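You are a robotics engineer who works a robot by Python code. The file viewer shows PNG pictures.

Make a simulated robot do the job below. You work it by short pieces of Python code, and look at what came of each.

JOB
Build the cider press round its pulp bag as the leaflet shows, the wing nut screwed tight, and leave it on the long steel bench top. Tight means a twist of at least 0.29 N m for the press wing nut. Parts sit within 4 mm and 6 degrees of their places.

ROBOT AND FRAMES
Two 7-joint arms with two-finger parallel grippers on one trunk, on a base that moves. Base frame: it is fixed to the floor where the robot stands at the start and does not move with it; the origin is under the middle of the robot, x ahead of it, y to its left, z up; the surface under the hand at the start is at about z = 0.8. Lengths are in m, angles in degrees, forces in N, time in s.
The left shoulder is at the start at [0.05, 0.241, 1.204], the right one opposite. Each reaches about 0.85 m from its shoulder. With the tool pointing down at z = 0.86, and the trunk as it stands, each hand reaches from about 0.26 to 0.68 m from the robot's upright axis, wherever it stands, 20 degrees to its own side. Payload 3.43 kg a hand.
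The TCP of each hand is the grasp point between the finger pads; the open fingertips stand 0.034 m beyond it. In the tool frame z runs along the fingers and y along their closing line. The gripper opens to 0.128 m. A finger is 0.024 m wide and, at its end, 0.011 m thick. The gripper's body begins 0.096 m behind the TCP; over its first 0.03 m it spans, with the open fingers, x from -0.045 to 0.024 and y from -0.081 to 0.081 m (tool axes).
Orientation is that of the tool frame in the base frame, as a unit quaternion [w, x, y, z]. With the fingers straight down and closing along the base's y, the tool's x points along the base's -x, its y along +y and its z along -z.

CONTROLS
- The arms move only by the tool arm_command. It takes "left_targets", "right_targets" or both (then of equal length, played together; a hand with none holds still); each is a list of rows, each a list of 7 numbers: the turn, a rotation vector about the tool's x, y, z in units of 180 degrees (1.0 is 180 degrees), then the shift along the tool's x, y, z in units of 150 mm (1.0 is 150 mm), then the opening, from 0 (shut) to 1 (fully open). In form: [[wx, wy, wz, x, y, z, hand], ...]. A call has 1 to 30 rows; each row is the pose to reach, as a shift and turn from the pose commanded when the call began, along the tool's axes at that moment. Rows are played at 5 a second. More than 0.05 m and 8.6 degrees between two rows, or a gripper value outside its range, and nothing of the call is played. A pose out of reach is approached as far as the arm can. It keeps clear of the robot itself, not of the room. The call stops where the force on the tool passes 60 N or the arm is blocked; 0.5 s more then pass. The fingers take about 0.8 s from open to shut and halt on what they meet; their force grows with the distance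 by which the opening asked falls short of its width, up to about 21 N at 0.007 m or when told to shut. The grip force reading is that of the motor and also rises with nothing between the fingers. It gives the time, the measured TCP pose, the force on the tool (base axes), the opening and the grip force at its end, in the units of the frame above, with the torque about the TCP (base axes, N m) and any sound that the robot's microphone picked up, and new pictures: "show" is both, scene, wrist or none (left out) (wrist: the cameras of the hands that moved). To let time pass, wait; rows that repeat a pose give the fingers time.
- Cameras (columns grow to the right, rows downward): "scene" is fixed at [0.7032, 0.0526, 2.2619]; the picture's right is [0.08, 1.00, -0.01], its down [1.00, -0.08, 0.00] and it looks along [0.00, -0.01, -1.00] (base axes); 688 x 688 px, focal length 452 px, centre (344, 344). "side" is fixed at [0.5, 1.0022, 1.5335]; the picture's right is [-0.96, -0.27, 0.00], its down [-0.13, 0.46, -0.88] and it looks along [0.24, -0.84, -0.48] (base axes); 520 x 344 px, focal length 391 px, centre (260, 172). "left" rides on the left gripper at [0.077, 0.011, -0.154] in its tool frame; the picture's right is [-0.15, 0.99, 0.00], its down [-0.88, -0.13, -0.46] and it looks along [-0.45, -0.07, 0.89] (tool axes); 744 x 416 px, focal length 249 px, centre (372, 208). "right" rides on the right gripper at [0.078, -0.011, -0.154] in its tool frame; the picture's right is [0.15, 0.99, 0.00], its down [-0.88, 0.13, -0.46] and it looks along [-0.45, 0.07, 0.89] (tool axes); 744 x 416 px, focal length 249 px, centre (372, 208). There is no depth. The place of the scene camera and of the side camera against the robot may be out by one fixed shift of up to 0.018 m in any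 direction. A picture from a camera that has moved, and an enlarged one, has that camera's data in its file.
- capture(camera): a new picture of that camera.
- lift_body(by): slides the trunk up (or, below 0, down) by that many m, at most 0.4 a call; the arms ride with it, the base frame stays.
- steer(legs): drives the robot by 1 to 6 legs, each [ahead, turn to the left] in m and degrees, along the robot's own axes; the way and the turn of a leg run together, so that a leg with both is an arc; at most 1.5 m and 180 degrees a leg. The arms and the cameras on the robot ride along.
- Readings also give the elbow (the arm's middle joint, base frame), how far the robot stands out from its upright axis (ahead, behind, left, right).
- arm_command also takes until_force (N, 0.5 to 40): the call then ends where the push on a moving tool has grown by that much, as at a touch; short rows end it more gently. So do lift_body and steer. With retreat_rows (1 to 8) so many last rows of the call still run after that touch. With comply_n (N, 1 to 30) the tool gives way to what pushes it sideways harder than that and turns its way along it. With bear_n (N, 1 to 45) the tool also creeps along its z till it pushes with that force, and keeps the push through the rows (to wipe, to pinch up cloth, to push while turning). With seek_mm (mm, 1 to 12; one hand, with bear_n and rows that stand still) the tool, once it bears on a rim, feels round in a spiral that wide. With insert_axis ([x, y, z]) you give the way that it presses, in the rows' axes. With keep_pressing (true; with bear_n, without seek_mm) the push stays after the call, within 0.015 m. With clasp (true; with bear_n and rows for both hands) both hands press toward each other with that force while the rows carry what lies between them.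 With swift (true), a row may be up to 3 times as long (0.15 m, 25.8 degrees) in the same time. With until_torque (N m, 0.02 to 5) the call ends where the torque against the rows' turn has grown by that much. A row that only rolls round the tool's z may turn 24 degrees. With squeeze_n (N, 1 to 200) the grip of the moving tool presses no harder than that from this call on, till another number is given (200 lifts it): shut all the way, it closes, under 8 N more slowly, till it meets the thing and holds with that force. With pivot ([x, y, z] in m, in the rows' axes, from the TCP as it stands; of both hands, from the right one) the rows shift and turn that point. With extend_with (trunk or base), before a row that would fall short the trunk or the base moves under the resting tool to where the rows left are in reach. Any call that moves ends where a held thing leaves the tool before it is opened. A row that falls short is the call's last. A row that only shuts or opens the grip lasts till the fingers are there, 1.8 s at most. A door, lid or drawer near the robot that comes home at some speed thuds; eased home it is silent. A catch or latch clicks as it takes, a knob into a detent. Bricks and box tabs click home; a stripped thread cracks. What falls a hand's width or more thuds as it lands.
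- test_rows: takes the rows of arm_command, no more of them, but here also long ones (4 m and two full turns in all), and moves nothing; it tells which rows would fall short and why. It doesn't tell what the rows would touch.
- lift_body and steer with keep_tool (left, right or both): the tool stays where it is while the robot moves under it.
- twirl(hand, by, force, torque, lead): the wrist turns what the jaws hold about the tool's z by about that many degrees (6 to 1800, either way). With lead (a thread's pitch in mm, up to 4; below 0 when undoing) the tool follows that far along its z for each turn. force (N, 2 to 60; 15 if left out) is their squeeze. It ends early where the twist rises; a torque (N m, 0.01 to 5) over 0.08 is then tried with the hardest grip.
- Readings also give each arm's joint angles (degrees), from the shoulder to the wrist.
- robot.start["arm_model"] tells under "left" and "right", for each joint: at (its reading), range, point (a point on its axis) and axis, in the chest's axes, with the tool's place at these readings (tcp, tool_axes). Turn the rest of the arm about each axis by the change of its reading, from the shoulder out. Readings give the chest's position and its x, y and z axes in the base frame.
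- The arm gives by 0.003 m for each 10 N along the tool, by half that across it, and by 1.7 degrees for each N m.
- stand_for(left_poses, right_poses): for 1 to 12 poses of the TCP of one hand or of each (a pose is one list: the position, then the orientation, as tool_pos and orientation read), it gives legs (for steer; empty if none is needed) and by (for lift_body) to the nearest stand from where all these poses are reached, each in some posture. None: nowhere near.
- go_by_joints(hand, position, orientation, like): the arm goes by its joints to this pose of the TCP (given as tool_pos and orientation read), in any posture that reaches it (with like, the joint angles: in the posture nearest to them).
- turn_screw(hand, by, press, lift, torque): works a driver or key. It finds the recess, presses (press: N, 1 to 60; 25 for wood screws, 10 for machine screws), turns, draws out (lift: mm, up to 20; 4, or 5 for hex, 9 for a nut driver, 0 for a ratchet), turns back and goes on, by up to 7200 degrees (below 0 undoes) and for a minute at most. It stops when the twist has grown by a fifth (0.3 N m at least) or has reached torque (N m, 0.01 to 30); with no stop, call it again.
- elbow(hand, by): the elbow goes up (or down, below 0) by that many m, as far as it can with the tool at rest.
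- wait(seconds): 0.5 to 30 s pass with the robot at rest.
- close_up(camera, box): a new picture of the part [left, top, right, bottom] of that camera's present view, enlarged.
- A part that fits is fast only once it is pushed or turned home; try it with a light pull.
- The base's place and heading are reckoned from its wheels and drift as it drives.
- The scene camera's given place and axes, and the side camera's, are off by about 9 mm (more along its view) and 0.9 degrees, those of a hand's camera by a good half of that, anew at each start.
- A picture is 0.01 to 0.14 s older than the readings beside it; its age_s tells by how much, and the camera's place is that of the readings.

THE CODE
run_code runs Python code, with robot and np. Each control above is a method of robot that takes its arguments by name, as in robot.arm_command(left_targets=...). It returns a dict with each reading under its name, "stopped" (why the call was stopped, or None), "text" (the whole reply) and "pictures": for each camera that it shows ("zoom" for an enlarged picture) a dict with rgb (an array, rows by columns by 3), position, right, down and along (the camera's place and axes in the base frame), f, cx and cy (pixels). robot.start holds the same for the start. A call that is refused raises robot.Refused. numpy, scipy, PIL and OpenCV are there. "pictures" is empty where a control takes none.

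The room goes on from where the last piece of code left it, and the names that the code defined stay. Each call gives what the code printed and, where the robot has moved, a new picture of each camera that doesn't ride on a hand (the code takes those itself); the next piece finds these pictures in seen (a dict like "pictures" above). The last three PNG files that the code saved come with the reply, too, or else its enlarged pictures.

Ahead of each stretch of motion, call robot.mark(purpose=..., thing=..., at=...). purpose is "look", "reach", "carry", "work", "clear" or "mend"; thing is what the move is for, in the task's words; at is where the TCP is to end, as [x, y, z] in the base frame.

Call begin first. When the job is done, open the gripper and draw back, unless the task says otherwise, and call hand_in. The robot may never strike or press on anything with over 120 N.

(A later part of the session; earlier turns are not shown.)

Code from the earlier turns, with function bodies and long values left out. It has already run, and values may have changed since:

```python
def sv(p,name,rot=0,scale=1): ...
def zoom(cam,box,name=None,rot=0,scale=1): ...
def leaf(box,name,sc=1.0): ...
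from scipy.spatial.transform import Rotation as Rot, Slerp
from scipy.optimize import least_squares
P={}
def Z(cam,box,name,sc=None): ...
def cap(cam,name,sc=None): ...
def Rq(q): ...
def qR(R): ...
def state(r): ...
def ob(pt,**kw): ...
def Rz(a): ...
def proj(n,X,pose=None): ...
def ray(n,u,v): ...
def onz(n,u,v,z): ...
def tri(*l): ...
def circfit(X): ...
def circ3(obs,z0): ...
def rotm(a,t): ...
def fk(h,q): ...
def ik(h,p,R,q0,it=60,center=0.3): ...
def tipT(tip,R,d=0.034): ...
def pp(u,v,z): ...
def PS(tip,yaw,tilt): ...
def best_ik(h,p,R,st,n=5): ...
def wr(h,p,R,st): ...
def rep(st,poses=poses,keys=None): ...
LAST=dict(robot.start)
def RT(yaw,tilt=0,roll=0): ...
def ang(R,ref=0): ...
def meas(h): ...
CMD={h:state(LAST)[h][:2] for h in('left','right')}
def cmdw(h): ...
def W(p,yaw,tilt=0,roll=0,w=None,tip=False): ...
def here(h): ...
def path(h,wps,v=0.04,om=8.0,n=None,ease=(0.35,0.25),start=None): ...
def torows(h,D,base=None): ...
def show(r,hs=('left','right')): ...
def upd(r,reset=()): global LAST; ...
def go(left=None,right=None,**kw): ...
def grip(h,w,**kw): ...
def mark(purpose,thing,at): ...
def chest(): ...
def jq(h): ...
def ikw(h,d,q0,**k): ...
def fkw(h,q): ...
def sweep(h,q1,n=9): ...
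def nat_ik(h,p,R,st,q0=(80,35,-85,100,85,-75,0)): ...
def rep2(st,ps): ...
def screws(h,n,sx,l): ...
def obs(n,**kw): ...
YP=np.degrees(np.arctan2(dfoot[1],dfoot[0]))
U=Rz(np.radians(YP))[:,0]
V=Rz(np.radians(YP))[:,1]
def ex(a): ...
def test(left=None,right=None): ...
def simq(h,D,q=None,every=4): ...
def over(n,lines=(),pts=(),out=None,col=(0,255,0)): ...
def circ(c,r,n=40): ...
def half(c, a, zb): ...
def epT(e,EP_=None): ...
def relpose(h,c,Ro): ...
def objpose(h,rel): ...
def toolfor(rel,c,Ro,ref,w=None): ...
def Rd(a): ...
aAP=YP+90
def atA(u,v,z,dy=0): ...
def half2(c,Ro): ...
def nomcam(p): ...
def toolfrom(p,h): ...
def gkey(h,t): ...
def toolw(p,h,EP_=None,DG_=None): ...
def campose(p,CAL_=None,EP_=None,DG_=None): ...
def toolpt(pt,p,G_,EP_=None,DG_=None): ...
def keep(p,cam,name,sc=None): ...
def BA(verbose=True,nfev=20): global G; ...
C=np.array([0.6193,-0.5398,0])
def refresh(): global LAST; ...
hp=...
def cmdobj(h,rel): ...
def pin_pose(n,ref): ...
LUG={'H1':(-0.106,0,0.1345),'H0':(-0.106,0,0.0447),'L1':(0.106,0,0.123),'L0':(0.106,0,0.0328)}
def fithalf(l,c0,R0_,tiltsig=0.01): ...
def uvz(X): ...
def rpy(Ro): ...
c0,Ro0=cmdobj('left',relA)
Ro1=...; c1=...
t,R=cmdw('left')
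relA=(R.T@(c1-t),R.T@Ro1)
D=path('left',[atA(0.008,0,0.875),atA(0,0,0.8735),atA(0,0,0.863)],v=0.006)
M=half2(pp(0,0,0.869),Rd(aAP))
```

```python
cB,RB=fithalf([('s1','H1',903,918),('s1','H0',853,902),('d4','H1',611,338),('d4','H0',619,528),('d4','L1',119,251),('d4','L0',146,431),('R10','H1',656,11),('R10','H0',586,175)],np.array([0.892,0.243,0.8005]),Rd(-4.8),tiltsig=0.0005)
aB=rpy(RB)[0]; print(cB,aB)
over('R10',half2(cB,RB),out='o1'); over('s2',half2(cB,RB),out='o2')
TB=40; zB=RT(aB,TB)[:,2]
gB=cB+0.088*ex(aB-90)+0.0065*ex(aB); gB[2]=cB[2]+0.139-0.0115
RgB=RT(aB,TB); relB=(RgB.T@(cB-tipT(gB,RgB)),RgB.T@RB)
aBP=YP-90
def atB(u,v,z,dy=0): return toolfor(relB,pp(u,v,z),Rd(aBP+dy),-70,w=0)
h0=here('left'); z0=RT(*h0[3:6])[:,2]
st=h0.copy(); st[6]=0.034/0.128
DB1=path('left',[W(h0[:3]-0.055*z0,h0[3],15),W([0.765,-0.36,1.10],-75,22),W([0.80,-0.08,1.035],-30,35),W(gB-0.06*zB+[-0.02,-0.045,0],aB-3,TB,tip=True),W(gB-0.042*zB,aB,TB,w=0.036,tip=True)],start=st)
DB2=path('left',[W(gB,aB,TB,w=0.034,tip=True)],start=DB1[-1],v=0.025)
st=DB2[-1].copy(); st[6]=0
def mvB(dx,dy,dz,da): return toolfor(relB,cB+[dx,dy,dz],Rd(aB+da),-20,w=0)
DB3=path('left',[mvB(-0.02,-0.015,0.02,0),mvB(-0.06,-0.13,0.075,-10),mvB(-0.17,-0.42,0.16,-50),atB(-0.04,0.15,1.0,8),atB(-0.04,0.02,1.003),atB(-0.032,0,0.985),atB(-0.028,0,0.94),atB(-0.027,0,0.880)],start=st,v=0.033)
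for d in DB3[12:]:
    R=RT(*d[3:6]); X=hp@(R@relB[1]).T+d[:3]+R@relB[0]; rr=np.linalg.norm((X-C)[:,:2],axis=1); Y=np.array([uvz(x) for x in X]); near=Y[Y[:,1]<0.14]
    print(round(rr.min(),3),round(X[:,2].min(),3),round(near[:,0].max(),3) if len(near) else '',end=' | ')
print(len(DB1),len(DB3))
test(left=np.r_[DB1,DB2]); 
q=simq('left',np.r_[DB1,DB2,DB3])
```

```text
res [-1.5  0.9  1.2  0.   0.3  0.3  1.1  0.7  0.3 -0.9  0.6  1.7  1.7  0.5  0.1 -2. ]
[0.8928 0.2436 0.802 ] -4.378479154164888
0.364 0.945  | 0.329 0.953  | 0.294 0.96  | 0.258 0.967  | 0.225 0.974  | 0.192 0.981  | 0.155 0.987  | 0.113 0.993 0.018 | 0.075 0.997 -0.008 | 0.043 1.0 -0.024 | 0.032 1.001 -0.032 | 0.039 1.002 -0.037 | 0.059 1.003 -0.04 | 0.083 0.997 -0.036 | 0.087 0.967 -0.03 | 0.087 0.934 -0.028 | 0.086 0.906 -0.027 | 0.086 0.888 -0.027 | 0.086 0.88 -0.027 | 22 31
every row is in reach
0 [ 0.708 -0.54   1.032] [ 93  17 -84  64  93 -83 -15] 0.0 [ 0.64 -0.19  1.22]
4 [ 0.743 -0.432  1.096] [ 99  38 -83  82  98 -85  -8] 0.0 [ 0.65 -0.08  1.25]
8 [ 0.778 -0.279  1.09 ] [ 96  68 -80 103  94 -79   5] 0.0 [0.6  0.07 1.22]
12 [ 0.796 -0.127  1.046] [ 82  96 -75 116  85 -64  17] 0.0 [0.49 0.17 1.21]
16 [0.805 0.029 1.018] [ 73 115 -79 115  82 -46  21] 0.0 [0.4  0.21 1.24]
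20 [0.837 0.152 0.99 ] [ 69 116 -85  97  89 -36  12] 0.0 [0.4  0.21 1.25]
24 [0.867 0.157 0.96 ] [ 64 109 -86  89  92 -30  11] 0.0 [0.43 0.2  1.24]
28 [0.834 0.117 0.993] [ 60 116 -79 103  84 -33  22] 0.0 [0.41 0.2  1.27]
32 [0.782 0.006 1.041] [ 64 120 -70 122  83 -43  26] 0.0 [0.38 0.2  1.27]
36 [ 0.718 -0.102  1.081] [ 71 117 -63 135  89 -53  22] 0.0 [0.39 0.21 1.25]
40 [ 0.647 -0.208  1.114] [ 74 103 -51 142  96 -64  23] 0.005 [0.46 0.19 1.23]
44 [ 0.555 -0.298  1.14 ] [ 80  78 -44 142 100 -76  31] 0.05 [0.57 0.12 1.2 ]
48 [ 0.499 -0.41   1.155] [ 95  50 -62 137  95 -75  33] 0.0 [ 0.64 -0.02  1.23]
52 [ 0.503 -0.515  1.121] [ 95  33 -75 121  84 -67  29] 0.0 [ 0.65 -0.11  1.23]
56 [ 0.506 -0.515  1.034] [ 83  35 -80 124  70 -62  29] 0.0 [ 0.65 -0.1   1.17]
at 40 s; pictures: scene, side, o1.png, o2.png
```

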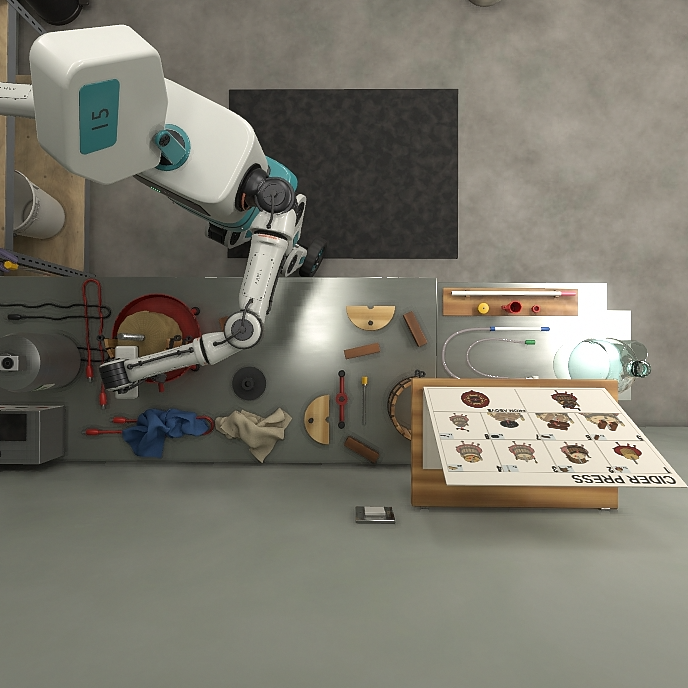

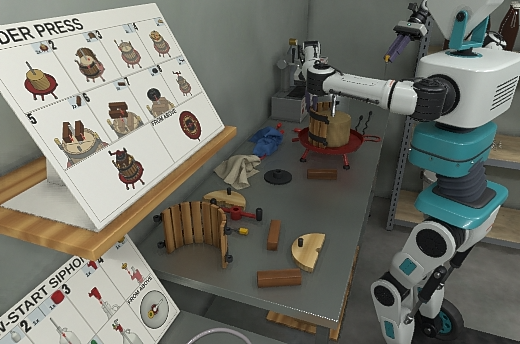

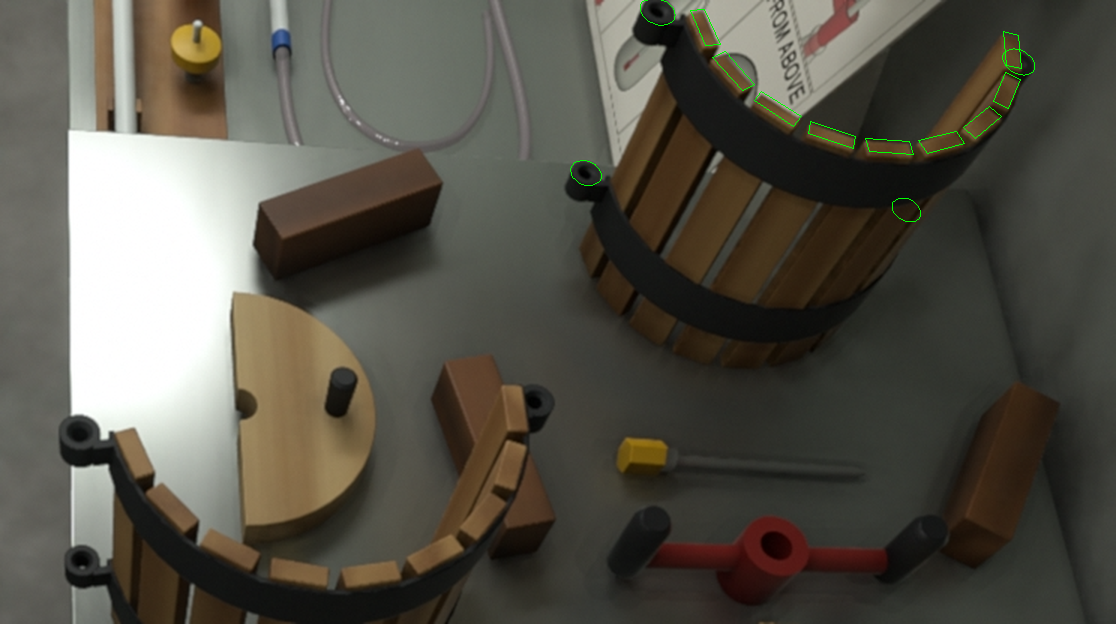

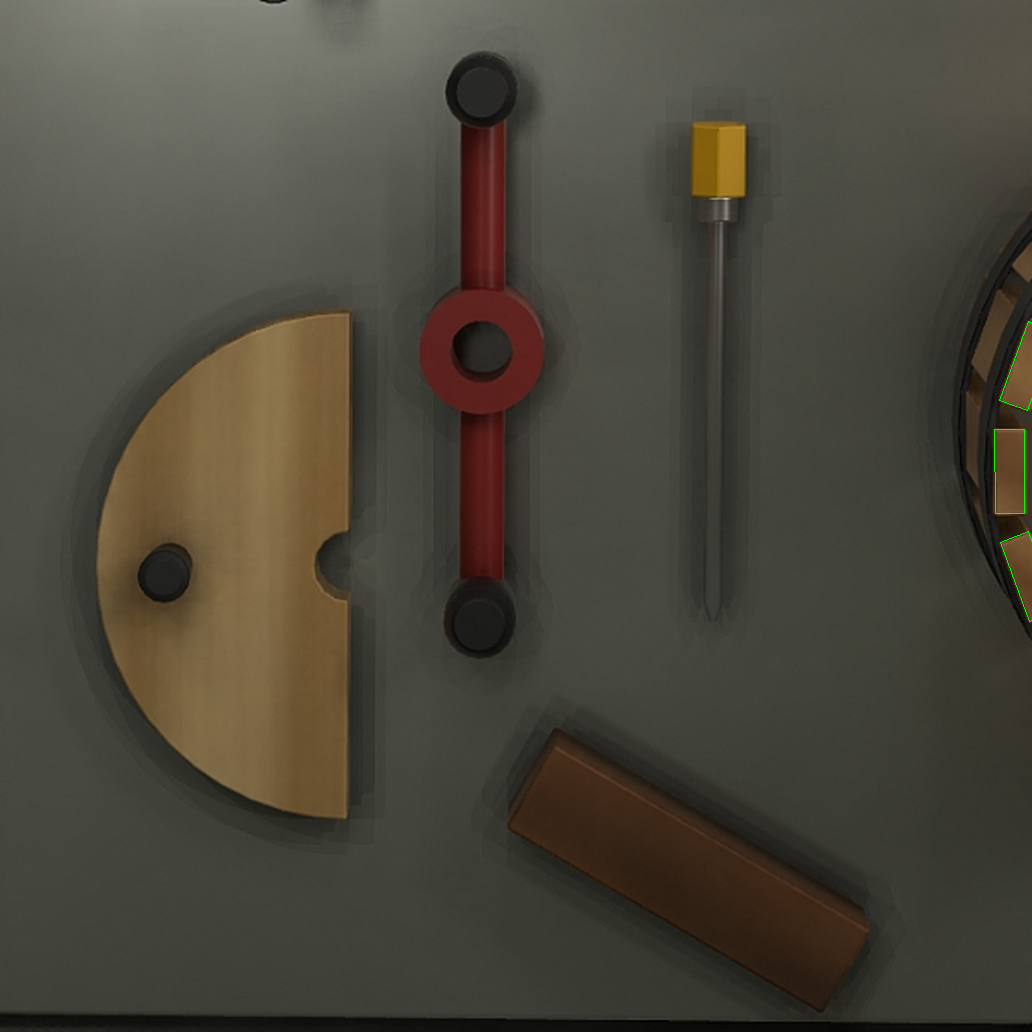

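```python
cB[2]=0.801; gB[2]=0.940-0.0115; relB=(RgB.T@(cB-tipT(gB,RgB)),RgB.T@Rd(aB))
def mkDB3(st=None): return path('left',[mvB(-0.02,-0.015,0.02,0),mvB(-0.05,-0.13,0.075,-15),mvB(-0.11,-0.37,0.16,-62),atB(0.0,0.24,1.005,-12),atB(-0.036,0.13,1.012,-6),atB(-0.04,0.02,1.006),atB(-0.032,0,0.985),atB(-0.028,0,0.94),atB(-0.027,0,0.880)],start=st,v=0.033)
st=W(gB,aB,TB,w=0,tip=True); DB3=mkDB3(st)
for d in DB3[12:]:
    R=RT(*d[3:6]); X=hp@(R@relB[1]).T+d[:3]+R@relB[0]; rr=np.linalg.norm((X-C)[:,:2],axis=1); Y=np.array([uvz(x) for x in X]); near=Y[Y[:,1]<0.14]
    print(round(rr.min(),3),round(X[:,2].min(),3),round(near[:,0].max(),3) if len(near) else '',end=' | ')
q=simq('left',DB3,q=np.radians([64,109,-86,89,92,-30,11]),every=3)
mark('clear','basket half',h0[:3]-0.055*z0)
r=grip('left',0.034)
mark('reach','basket half',tipT(gB,RgB))
DB1=path('left',[W(h0[:3]-0.055*z0,h0[3],15),W([0.765,-0.36,1.10],-75,22),W([0.80,-0.08,1.035],-30,35),W(gB-0.06*zB+[-0.02,-0.045,0],aB-3,TB,tip=True),W(gB-0.042*zB,aB,TB,w=0.036,tip=True)])
r=go(left=DB1); refresh()
Z('left',[200,20,560,300],'L19'); over('L19',half2(cB,Rd(aB)))
Z('scene',[90,280,205,395],'s16'); over('s16',half2(pp(0,0,0.869),Rd(aAP)))
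Z('side',[120,110,320,280],'d17')
```

```text
0.348 0.962  | 0.311 0.971  | 0.273 0.979  | 0.228 0.987  | 0.187 0.994  | 0.154 1.001  | 0.128 1.005 -0.025 | 0.103 1.008 -0.031 | 0.081 1.01 -0.038 | 0.061 1.012 -0.043 | 0.049 1.012 -0.045 | 0.045 1.011 -0.044 | 0.047 1.01 -0.043 | 0.063 1.008 -0.04 | 0.084 0.997 -0.036 | 0.087 0.966 -0.03 | 0.087 0.934 -0.028 | 0.086 0.906 -0.027 | 0.086 0.888 -0.027 | 0.086 0.88 -0.027 | 0 [0.863 0.152 0.962] [ 62 110 -85  91  91 -30  13] 0.0 [0.43 0.2  1.25]
3 [0.822 0.09  1.005] [ 61 118 -77 107  86 -35  19] 0.0 [0.4  0.2  1.27]
6 [0.785 0.008 1.043] [ 67 120 -73 118  93 -43   9] 0.0 [0.38 0.21 1.26]
9 [ 0.745 -0.073  1.081] [ 77 116 -69 123 104 -54  -6] 0.0 [0.39 0.21 1.24]
12 [ 0.695 -0.149  1.115] [ 84 108 -66 125 114 -66 -18] 0.0 [0.43 0.2  1.22]
15 [ 0.628 -0.201  1.14 ] [ 88  99 -62 126 125 -75 -29] 0.0 [0.48 0.18 1.21]
18 [ 0.557 -0.263  1.159] [ 89  86 -57 130 129 -77 -25] 0.0 [0.54 0.15 1.21]
21 [ 0.517 -0.351  1.165] [ 92  65 -57 135 114 -73   4] 0.0 [0.61 0.06 1.22]
24 [ 0.498 -0.447  1.164] [ 98  44 -67 129  97 -71  25] 0.0 [ 0.65 -0.04  1.25]
27 [ 0.503 -0.515  1.12 ] [ 96  33 -76 121  85 -66  29] 0.0 [ 0.65 -0.1   1.23]
30 [ 0.506 -0.515  1.042] [ 85  35 -81 124  72 -62  29] 0.0 [ 0.65 -0.1   1.18]
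31 [ 0.506 -0.515  1.034] [ 83  35 -81 124  70 -62  29] 0.0 [ 0.65 -0.1   1.18]
t 41.4 stopped None
  left tcp [ 0.7085 -0.5422  1.0174] ang [-94.1  15.   -0.4] F [-0.1, 0.6, -0.1] T [0.01, -0.02, 0.0] w 0.0342 gf 0.1 q [91.4, 17.0, -84.0, 64.2, 93.0, -82.0, -15.6]
   ["left joints allow a turn about the tool's z of: [150.0, -190.0]", 'stops so far: 1']
t 46.2 stopped None
  left tcp [0.8402 0.1585 0.9879] ang [-4.6 40.1  0.2] F [0.2, -0.4, 0.0] T [0.0, -0.02, 0.03] w 0.0384 gf 0.2 q [88.4, 115.2, -95.8, 95.3, 83.1, -43.1, 10.3]
   ["left joints allow a turn about the tool's z of: [180.0, -160.0]", 'stops so far: 1']
at 46 s; pictures: scene, side, L19.png, s16.png, d17.png
```

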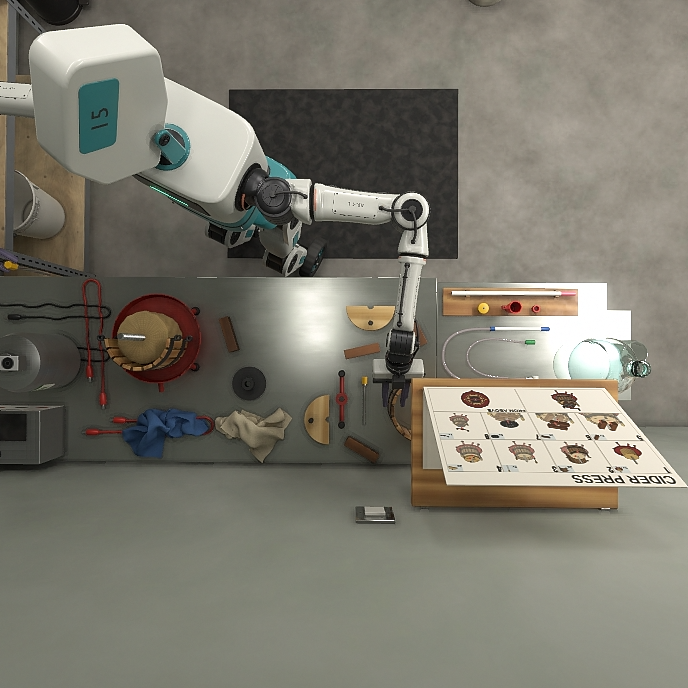

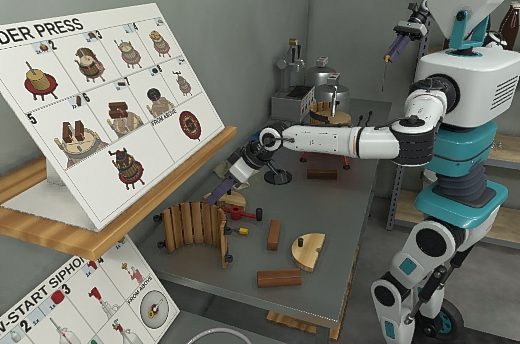

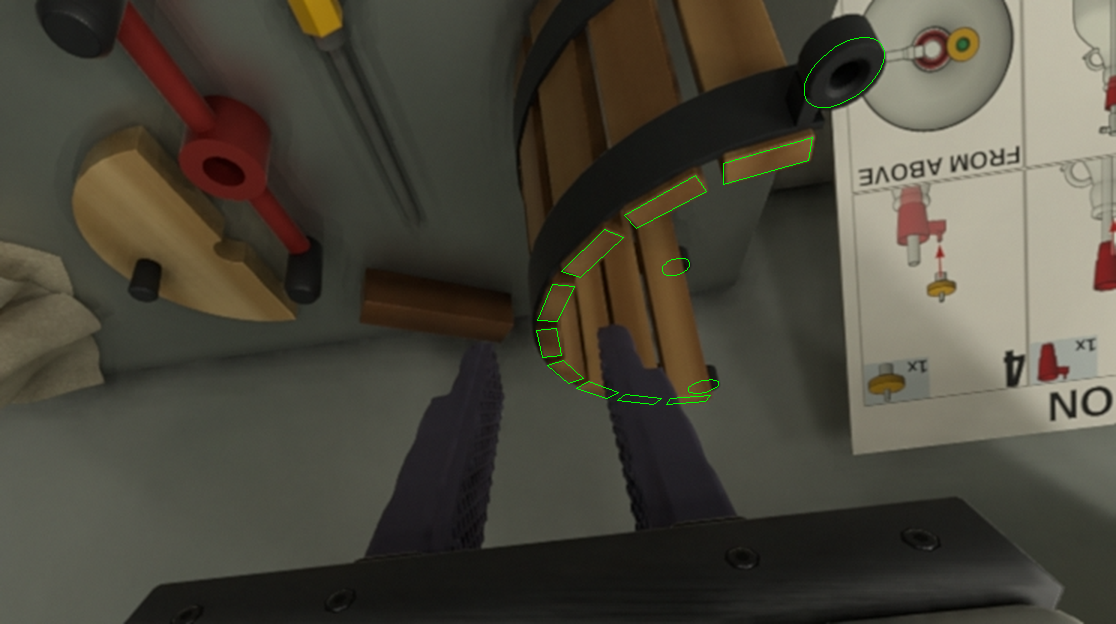

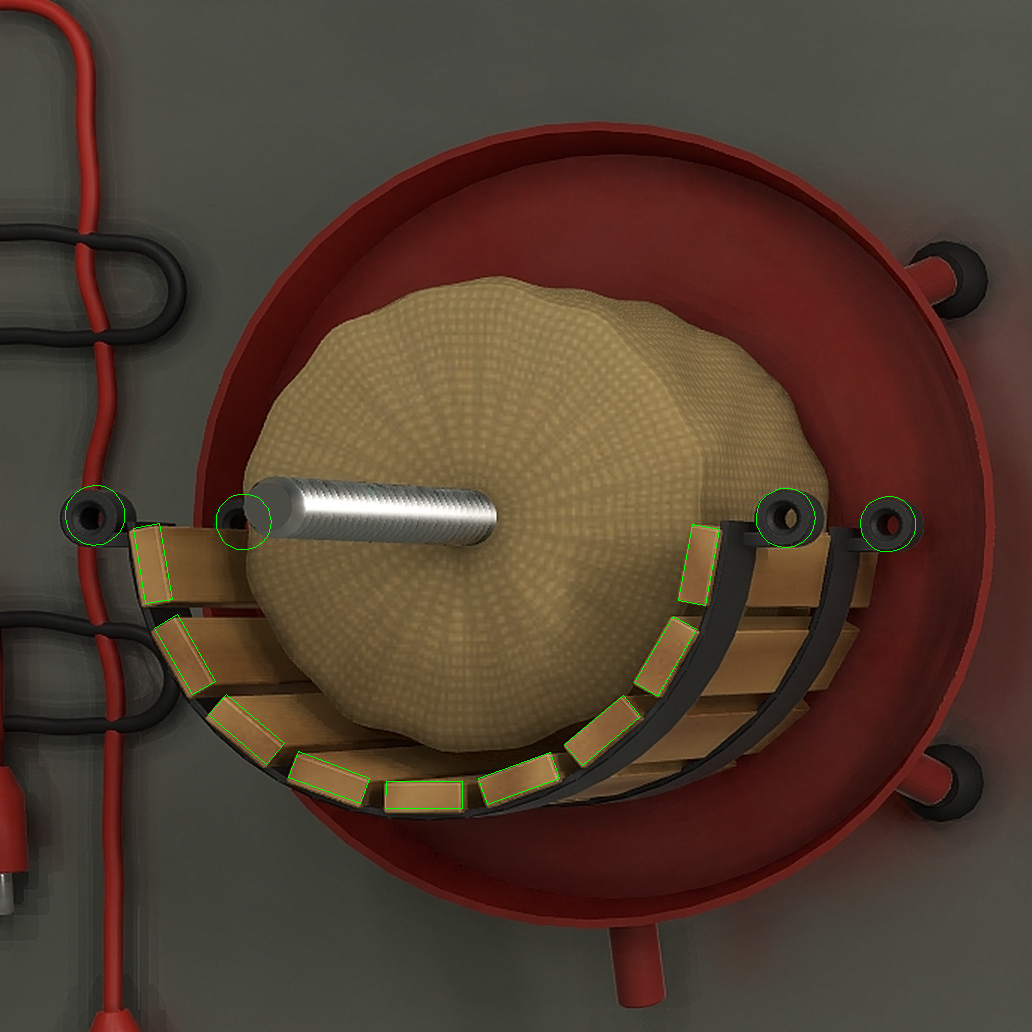

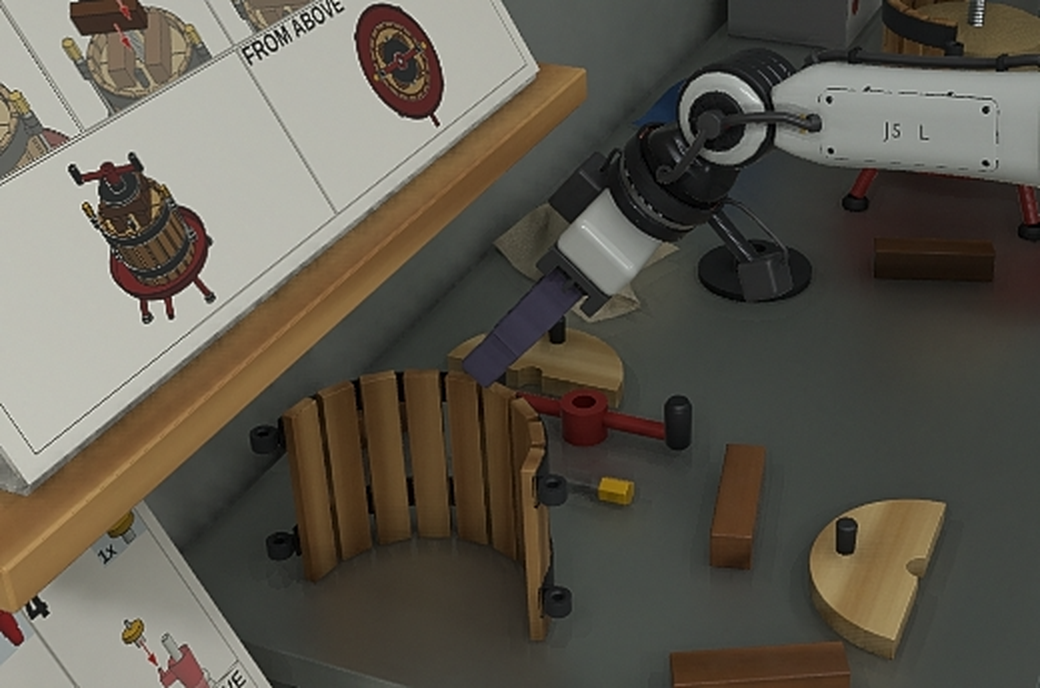

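```python
def sync(h,gain=0.6,verbose=True):
    refresh(); t,R,_=state(LAST)[h]; tc,Rc=CMD[h]; dr=Rot.from_matrix(R@Rc.T).as_rotvec()
    if verbose: print('sync',h,np.round((t-tc)*1000,1),np.round(np.degrees(dr),2))
    CMD[h]=(tc+gain*(t-tc),Rot.from_rotvec(gain*dr).as_matrix()@Rc)
sync('left',0.8)
r=go(left=path('left',[W(gB,aB,TB,w=0.034,tip=True)],v=0.025)); sync('left',0)
Z('left',[200,20,560,300],'L20'); over('L20',half2(cB,Rd(aB))); Z('side',[170,150,270,240],'d18')
```

```text
sync left [-2.4  1.5  1.3] [ 0.24 -0.11 -0.01]
t 47.5 stopped None
  left tcp [0.8708 0.1571 0.9566] ang [-4.3 40.  -0.3] F [0.6, -0.3, 0.8] T [0.0, 0.02, 0.01] w 0.0384 gf 0.1 q [87.7, 108.7, -101.0, 87.9, 85.3, -37.2, 9.5]
   ["left joints allow a turn about the tool's z of: [180.0, -160.0]", 'stops so far: 1']
sync left [-0.2 -0.3  2.5] [-0.43 -0.12 -0.1 ]
at 48 s; pictures: scene, side, L20.png, d18.png
```

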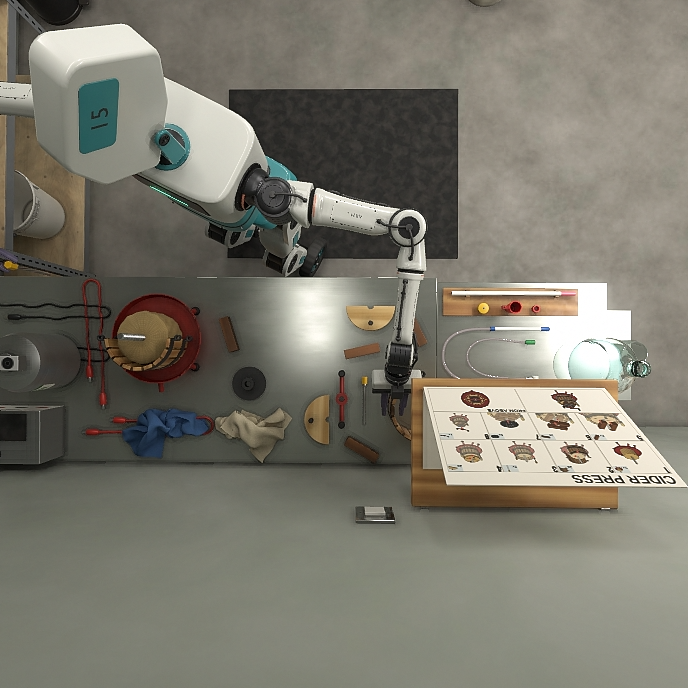

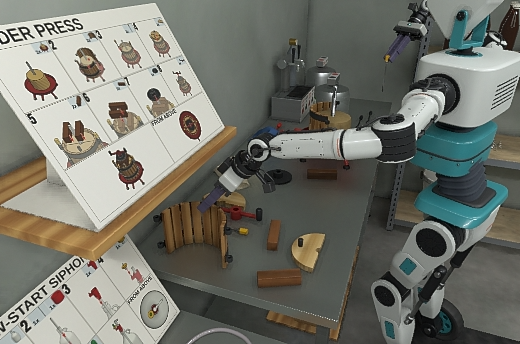

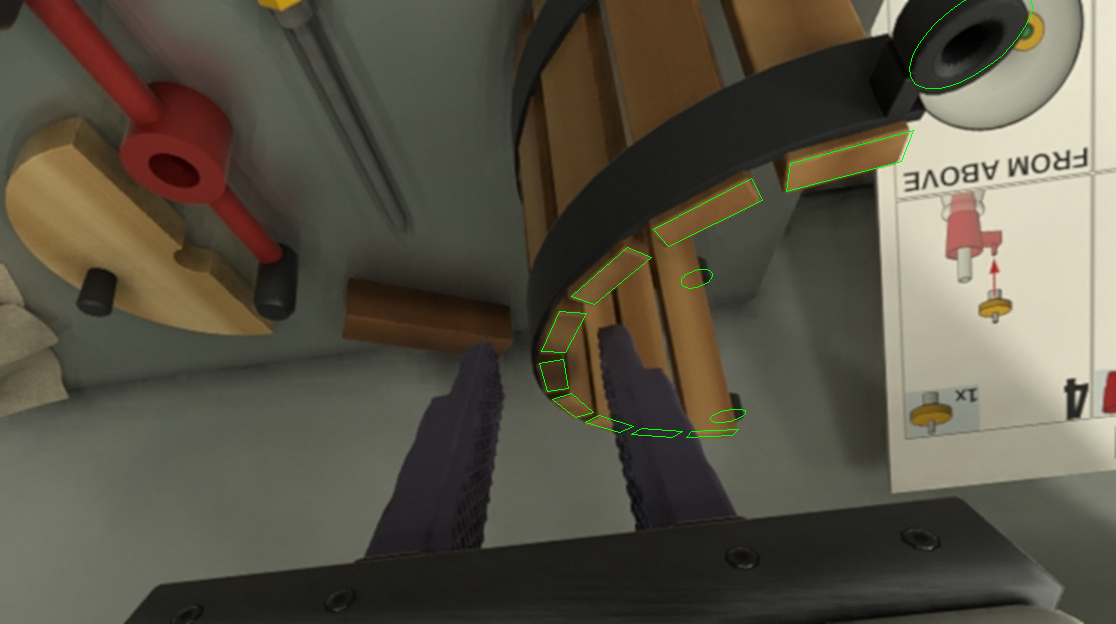

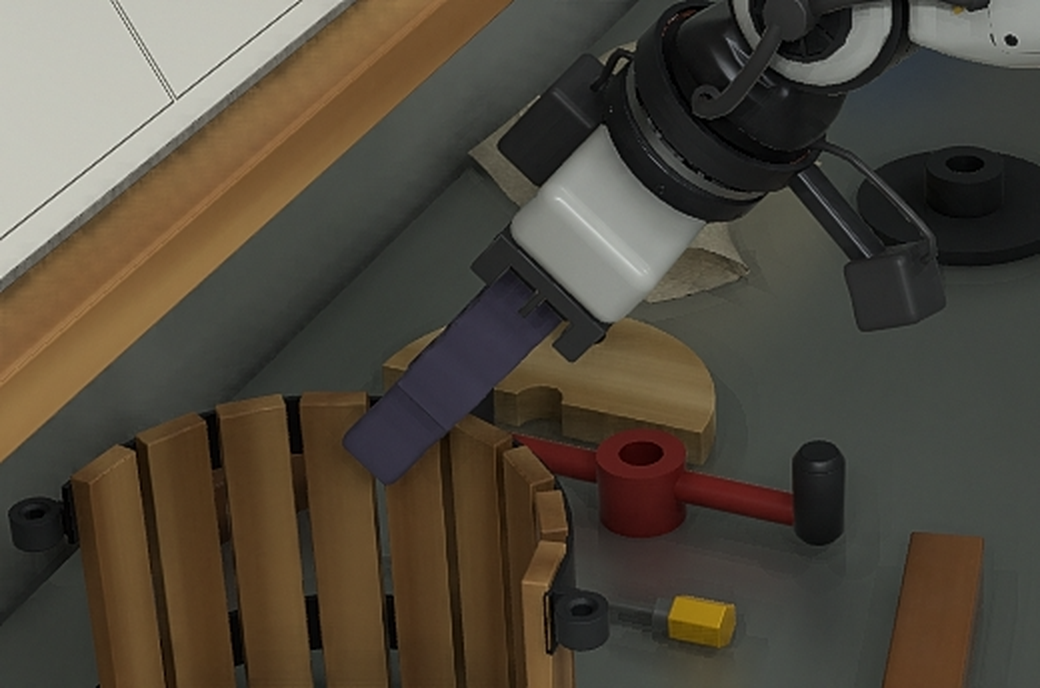

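```python
r=grip('left',0); sync('left',0.6)
Z('left',[200,20,560,300],'L21')
t,R=cmdw('left'); relB=(R.T@(cB-t),R.T@Rd(aB))
mark('carry','basket half',atB(0,0,0.869))
D=path('left',[mvB(-0.015,-0.015,0.02,0),mvB(-0.04,-0.10,0.062,-10)],v=0.03)
r=go(left=D); sync('left',0)
Z('left',[200,20,560,300],'L22')
```

```text
t 48.1 stopped None
  left tcp [0.8709 0.1572 0.9565] ang [-4.1 40.  -0.5] F [0.1, 1.0, 0.4] T [-0.05, -0.02, -0.01] w 0.0132 gf 21.1 q [87.8, 108.7, -101.0, 87.8, 85.4, -37.1, 9.4]
   ["left joints allow a turn about the tool's z of: [180.0, -160.0]", 'stops so far: 1']
sync left [-0.1 -0.1  2.5] [-0.5  -0.14 -0.09]
t 49.9 stopped None
  left tcp [0.8176 0.0614 1.017 ] ang [-14.2  39.8  -0. ] F [0.4, -0.1, -4.2] T [-0.07, 0.09, 0.03] w 0.0132 gf 20.7 q [86.4, 115.9, -88.6, 110.1, 81.3, -48.7, 15.1]
   ["left joints allow a turn about the tool's z of: [180.0, -160.0]", 'stops so far: 1']
sync left [ 1.2  1.2 -0.7] [0.18 0.12 0.13]
at 50 s; pictures: scene, side, L21.png, L22.png
```

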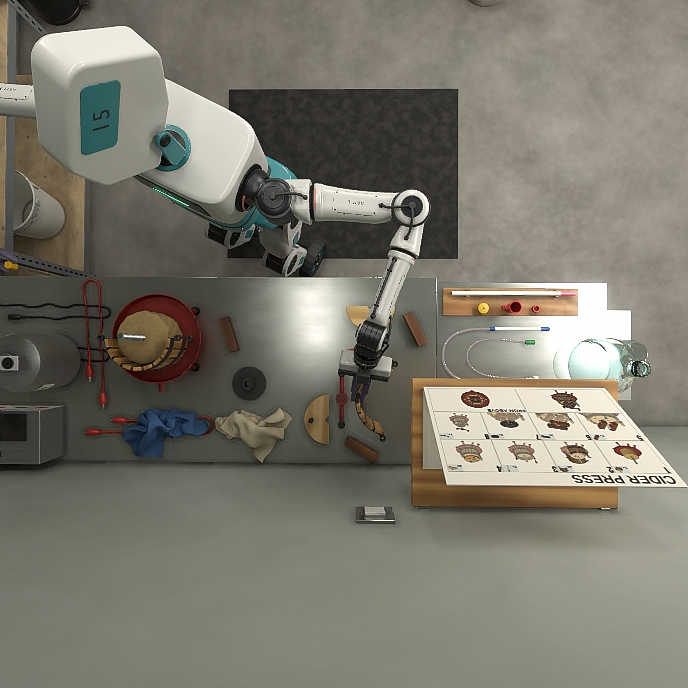

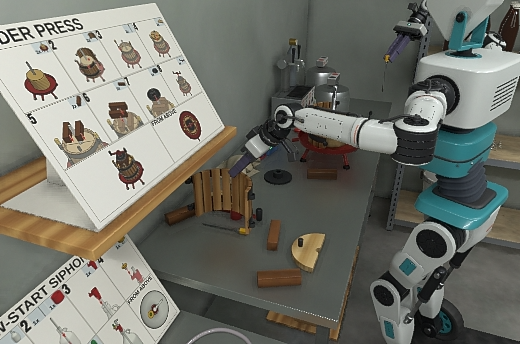

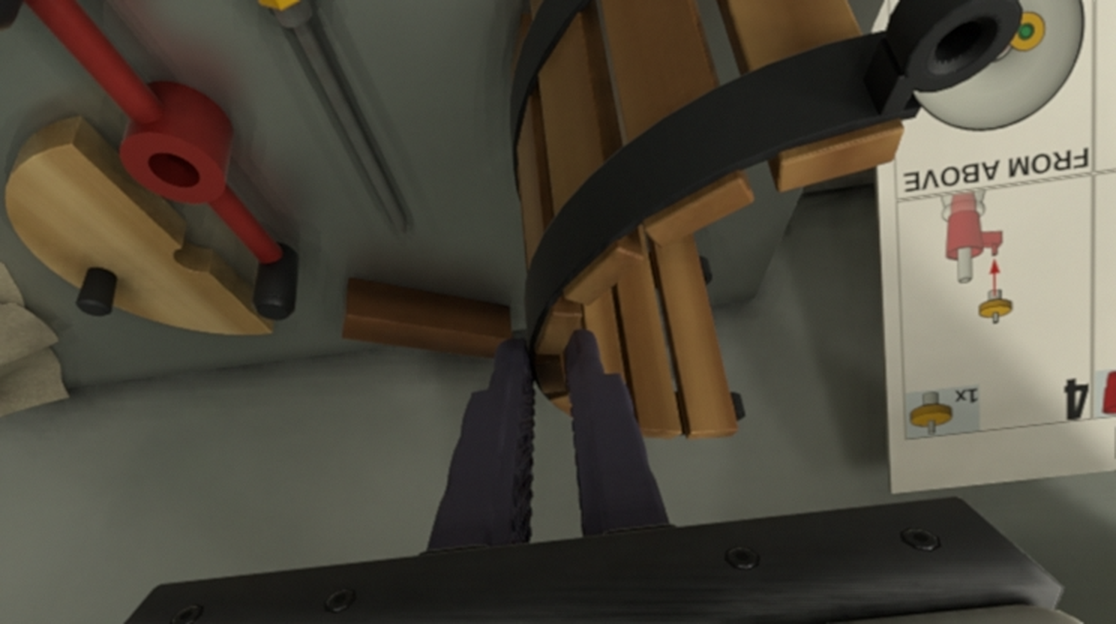

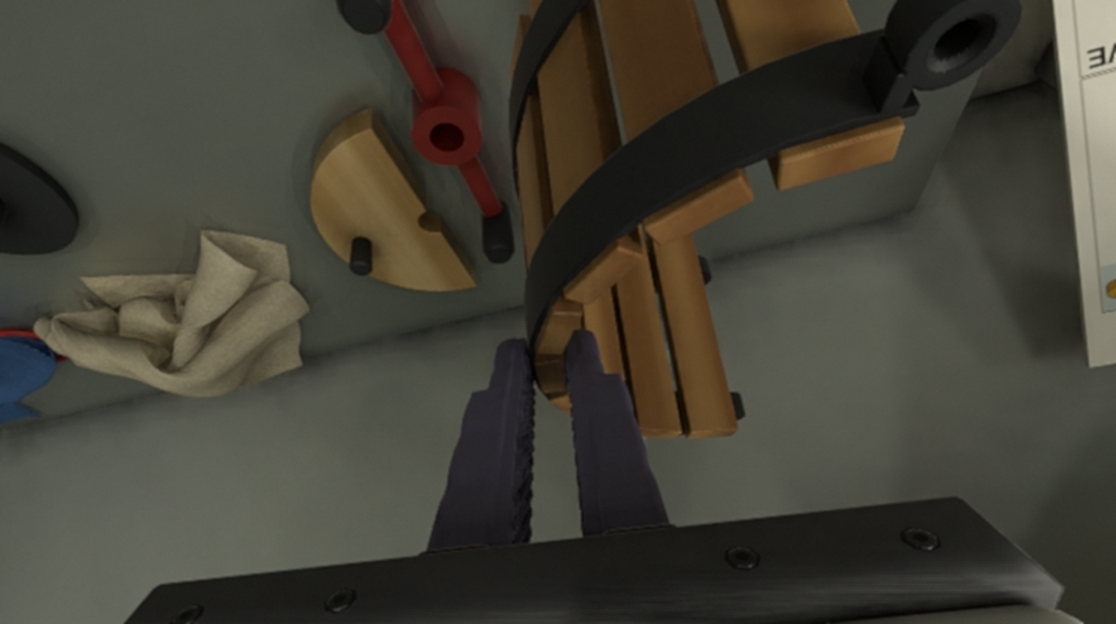

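```python
D=path('left',[mvB(-0.11,-0.37,0.16,-62),atB(0.0,0.24,1.005,-12),atB(-0.036,0.13,1.012,-6),atB(-0.04,0.02,1.006),atB(-0.033,0,0.985),atB(-0.029,0,0.94),atB(-0.027,0,0.880)],v=0.033)
tt=robot.test_rows(left_targets=torows('left',D))['text']; print(len(D),tt)
if 'every row' in tt:
    r=go(left=D); sync('left',0.4)
    M=half2(*cmdobj('left',relB))
    Z('right',[290,0,450,175],'R16'); pin_pose('R16','R13'); over('R16',M); Z('side',[285,85,375,175],'d19'); over('d19',M); Z('scene',[90,280,205,395],'s17'); over('s17',M)
```

```text
28 every row is in reach
t 56.0 stopped None
  left tcp [ 0.5104 -0.5177  1.0319] ang [-94.3  39.6  -0.7] F [0.4, -0.4, -4.0] T [0.11, 0.11, -0.04] w 0.0132 gf 21.2 q [94.4, 35.2, -93.0, 123.0, 73.9, -52.2, 31.3]
   ["left joints allow a turn about the tool's z of: [360.0, -180.0]", 'stops so far: 1']
sync left [ 3.5  0.1 -3.1] [ 0.61  0.21 -0.02]
at 56 s; pictures: scene, side, R16.png, d19.png, s17.png
```

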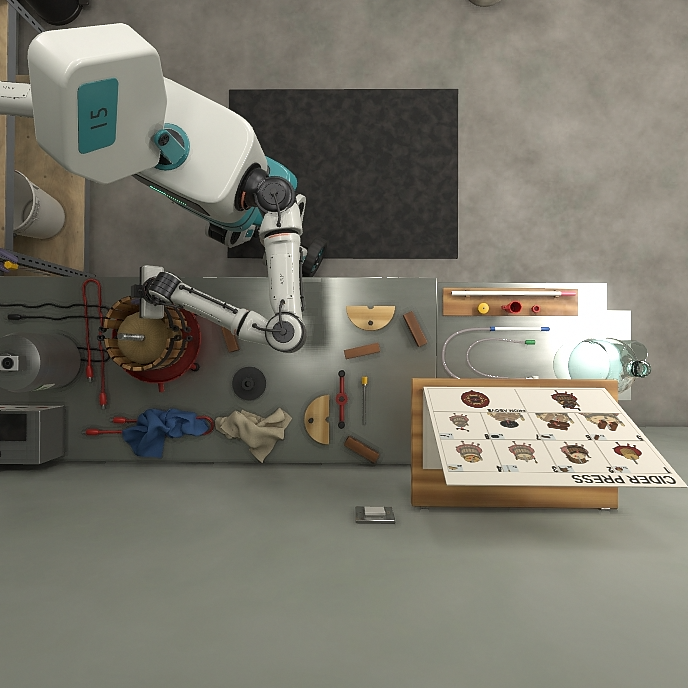

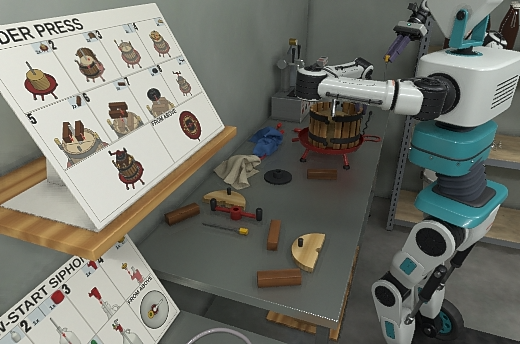

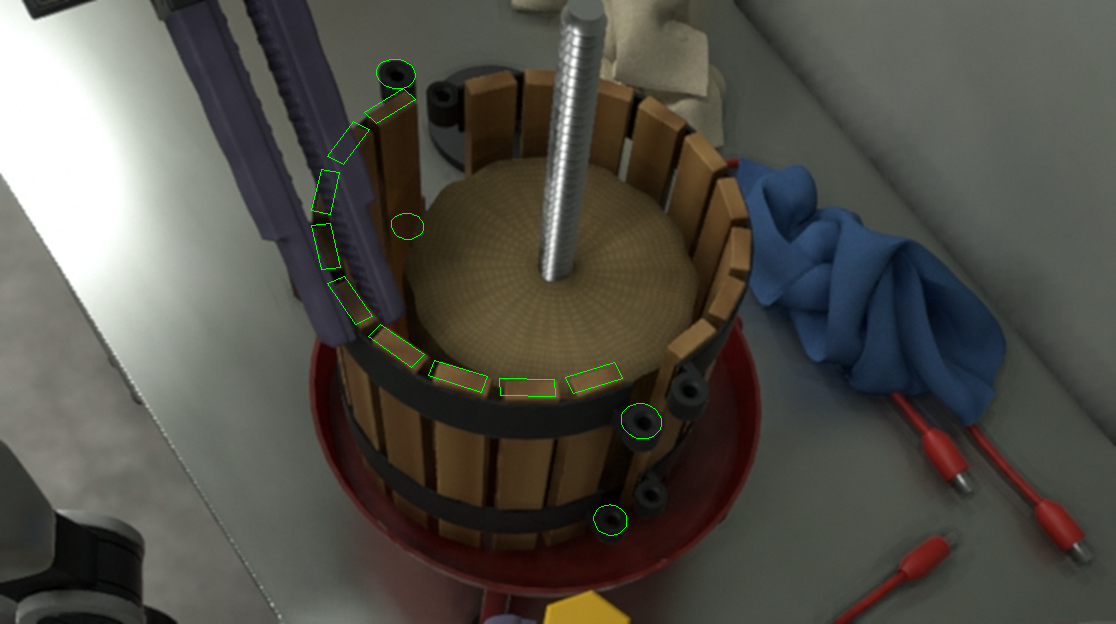

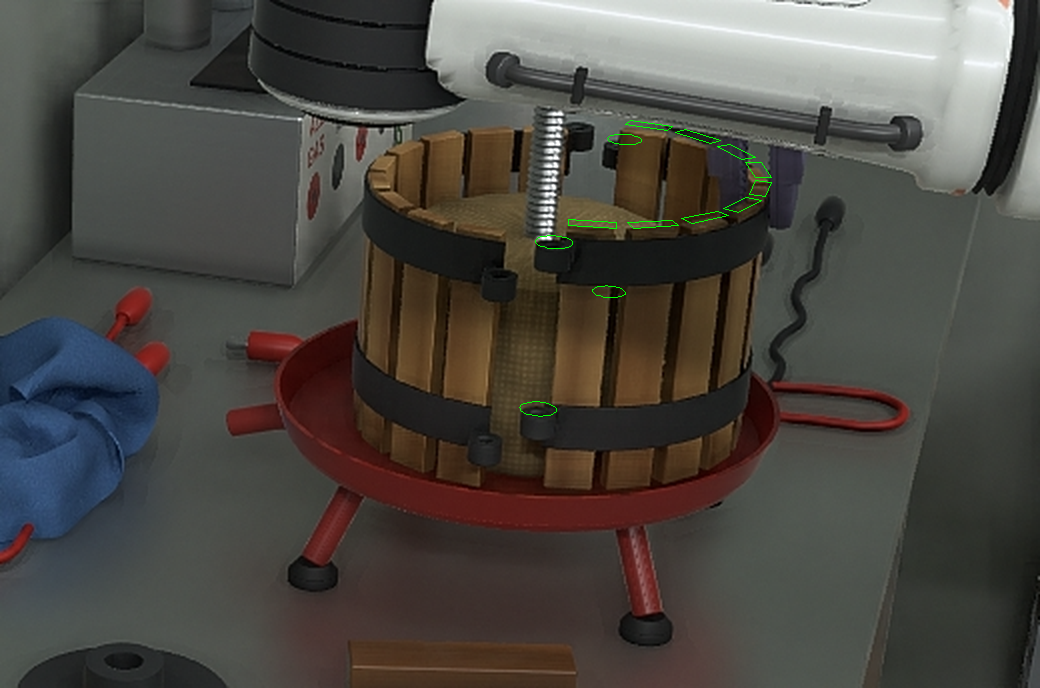

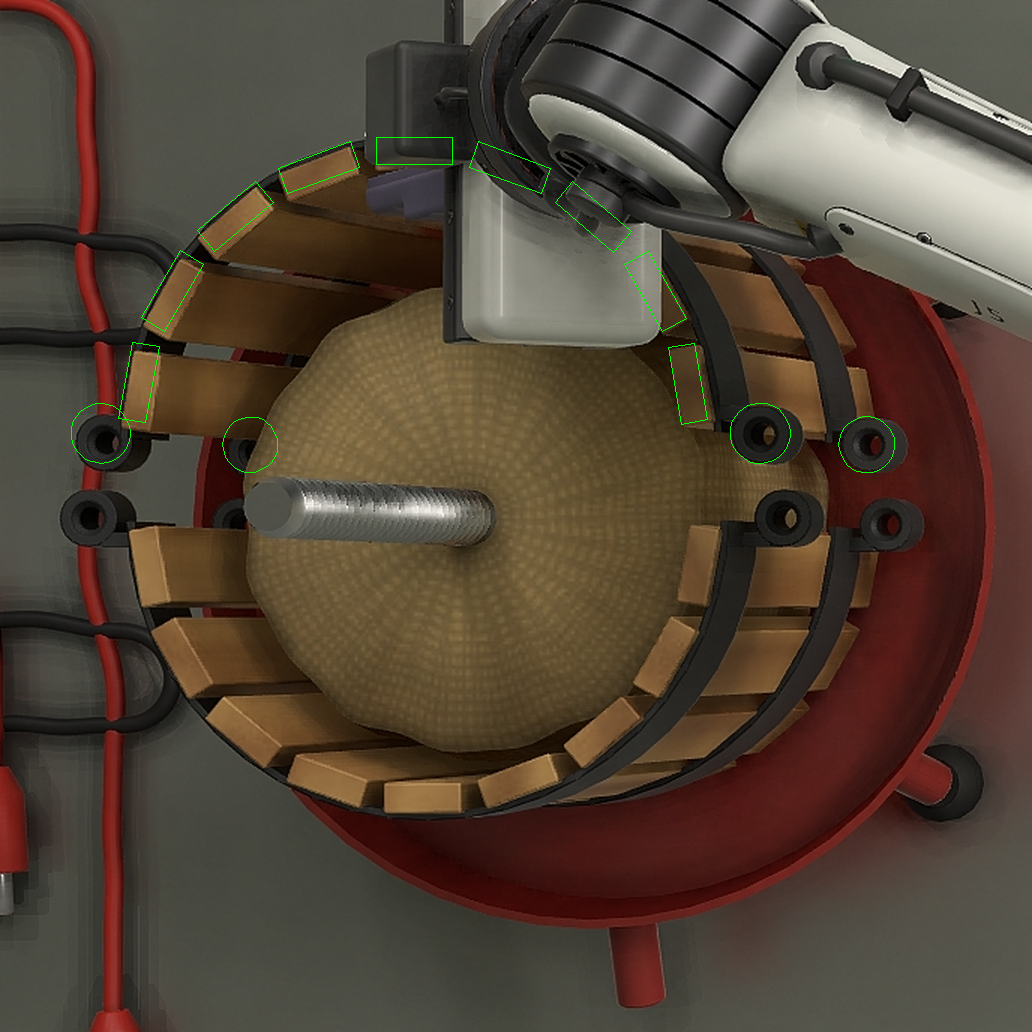

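```python
Z('side',[318,110,345,150],'d20'); Z('right',[365,100,410,160],'R17'); pin_pose('R17','R13'); Z('right',[335,10,375,45],'R18'); pin_pose('R18','R13')
```

```text
at 56 s; pictures: d20.png, R17.png, R18.png
```

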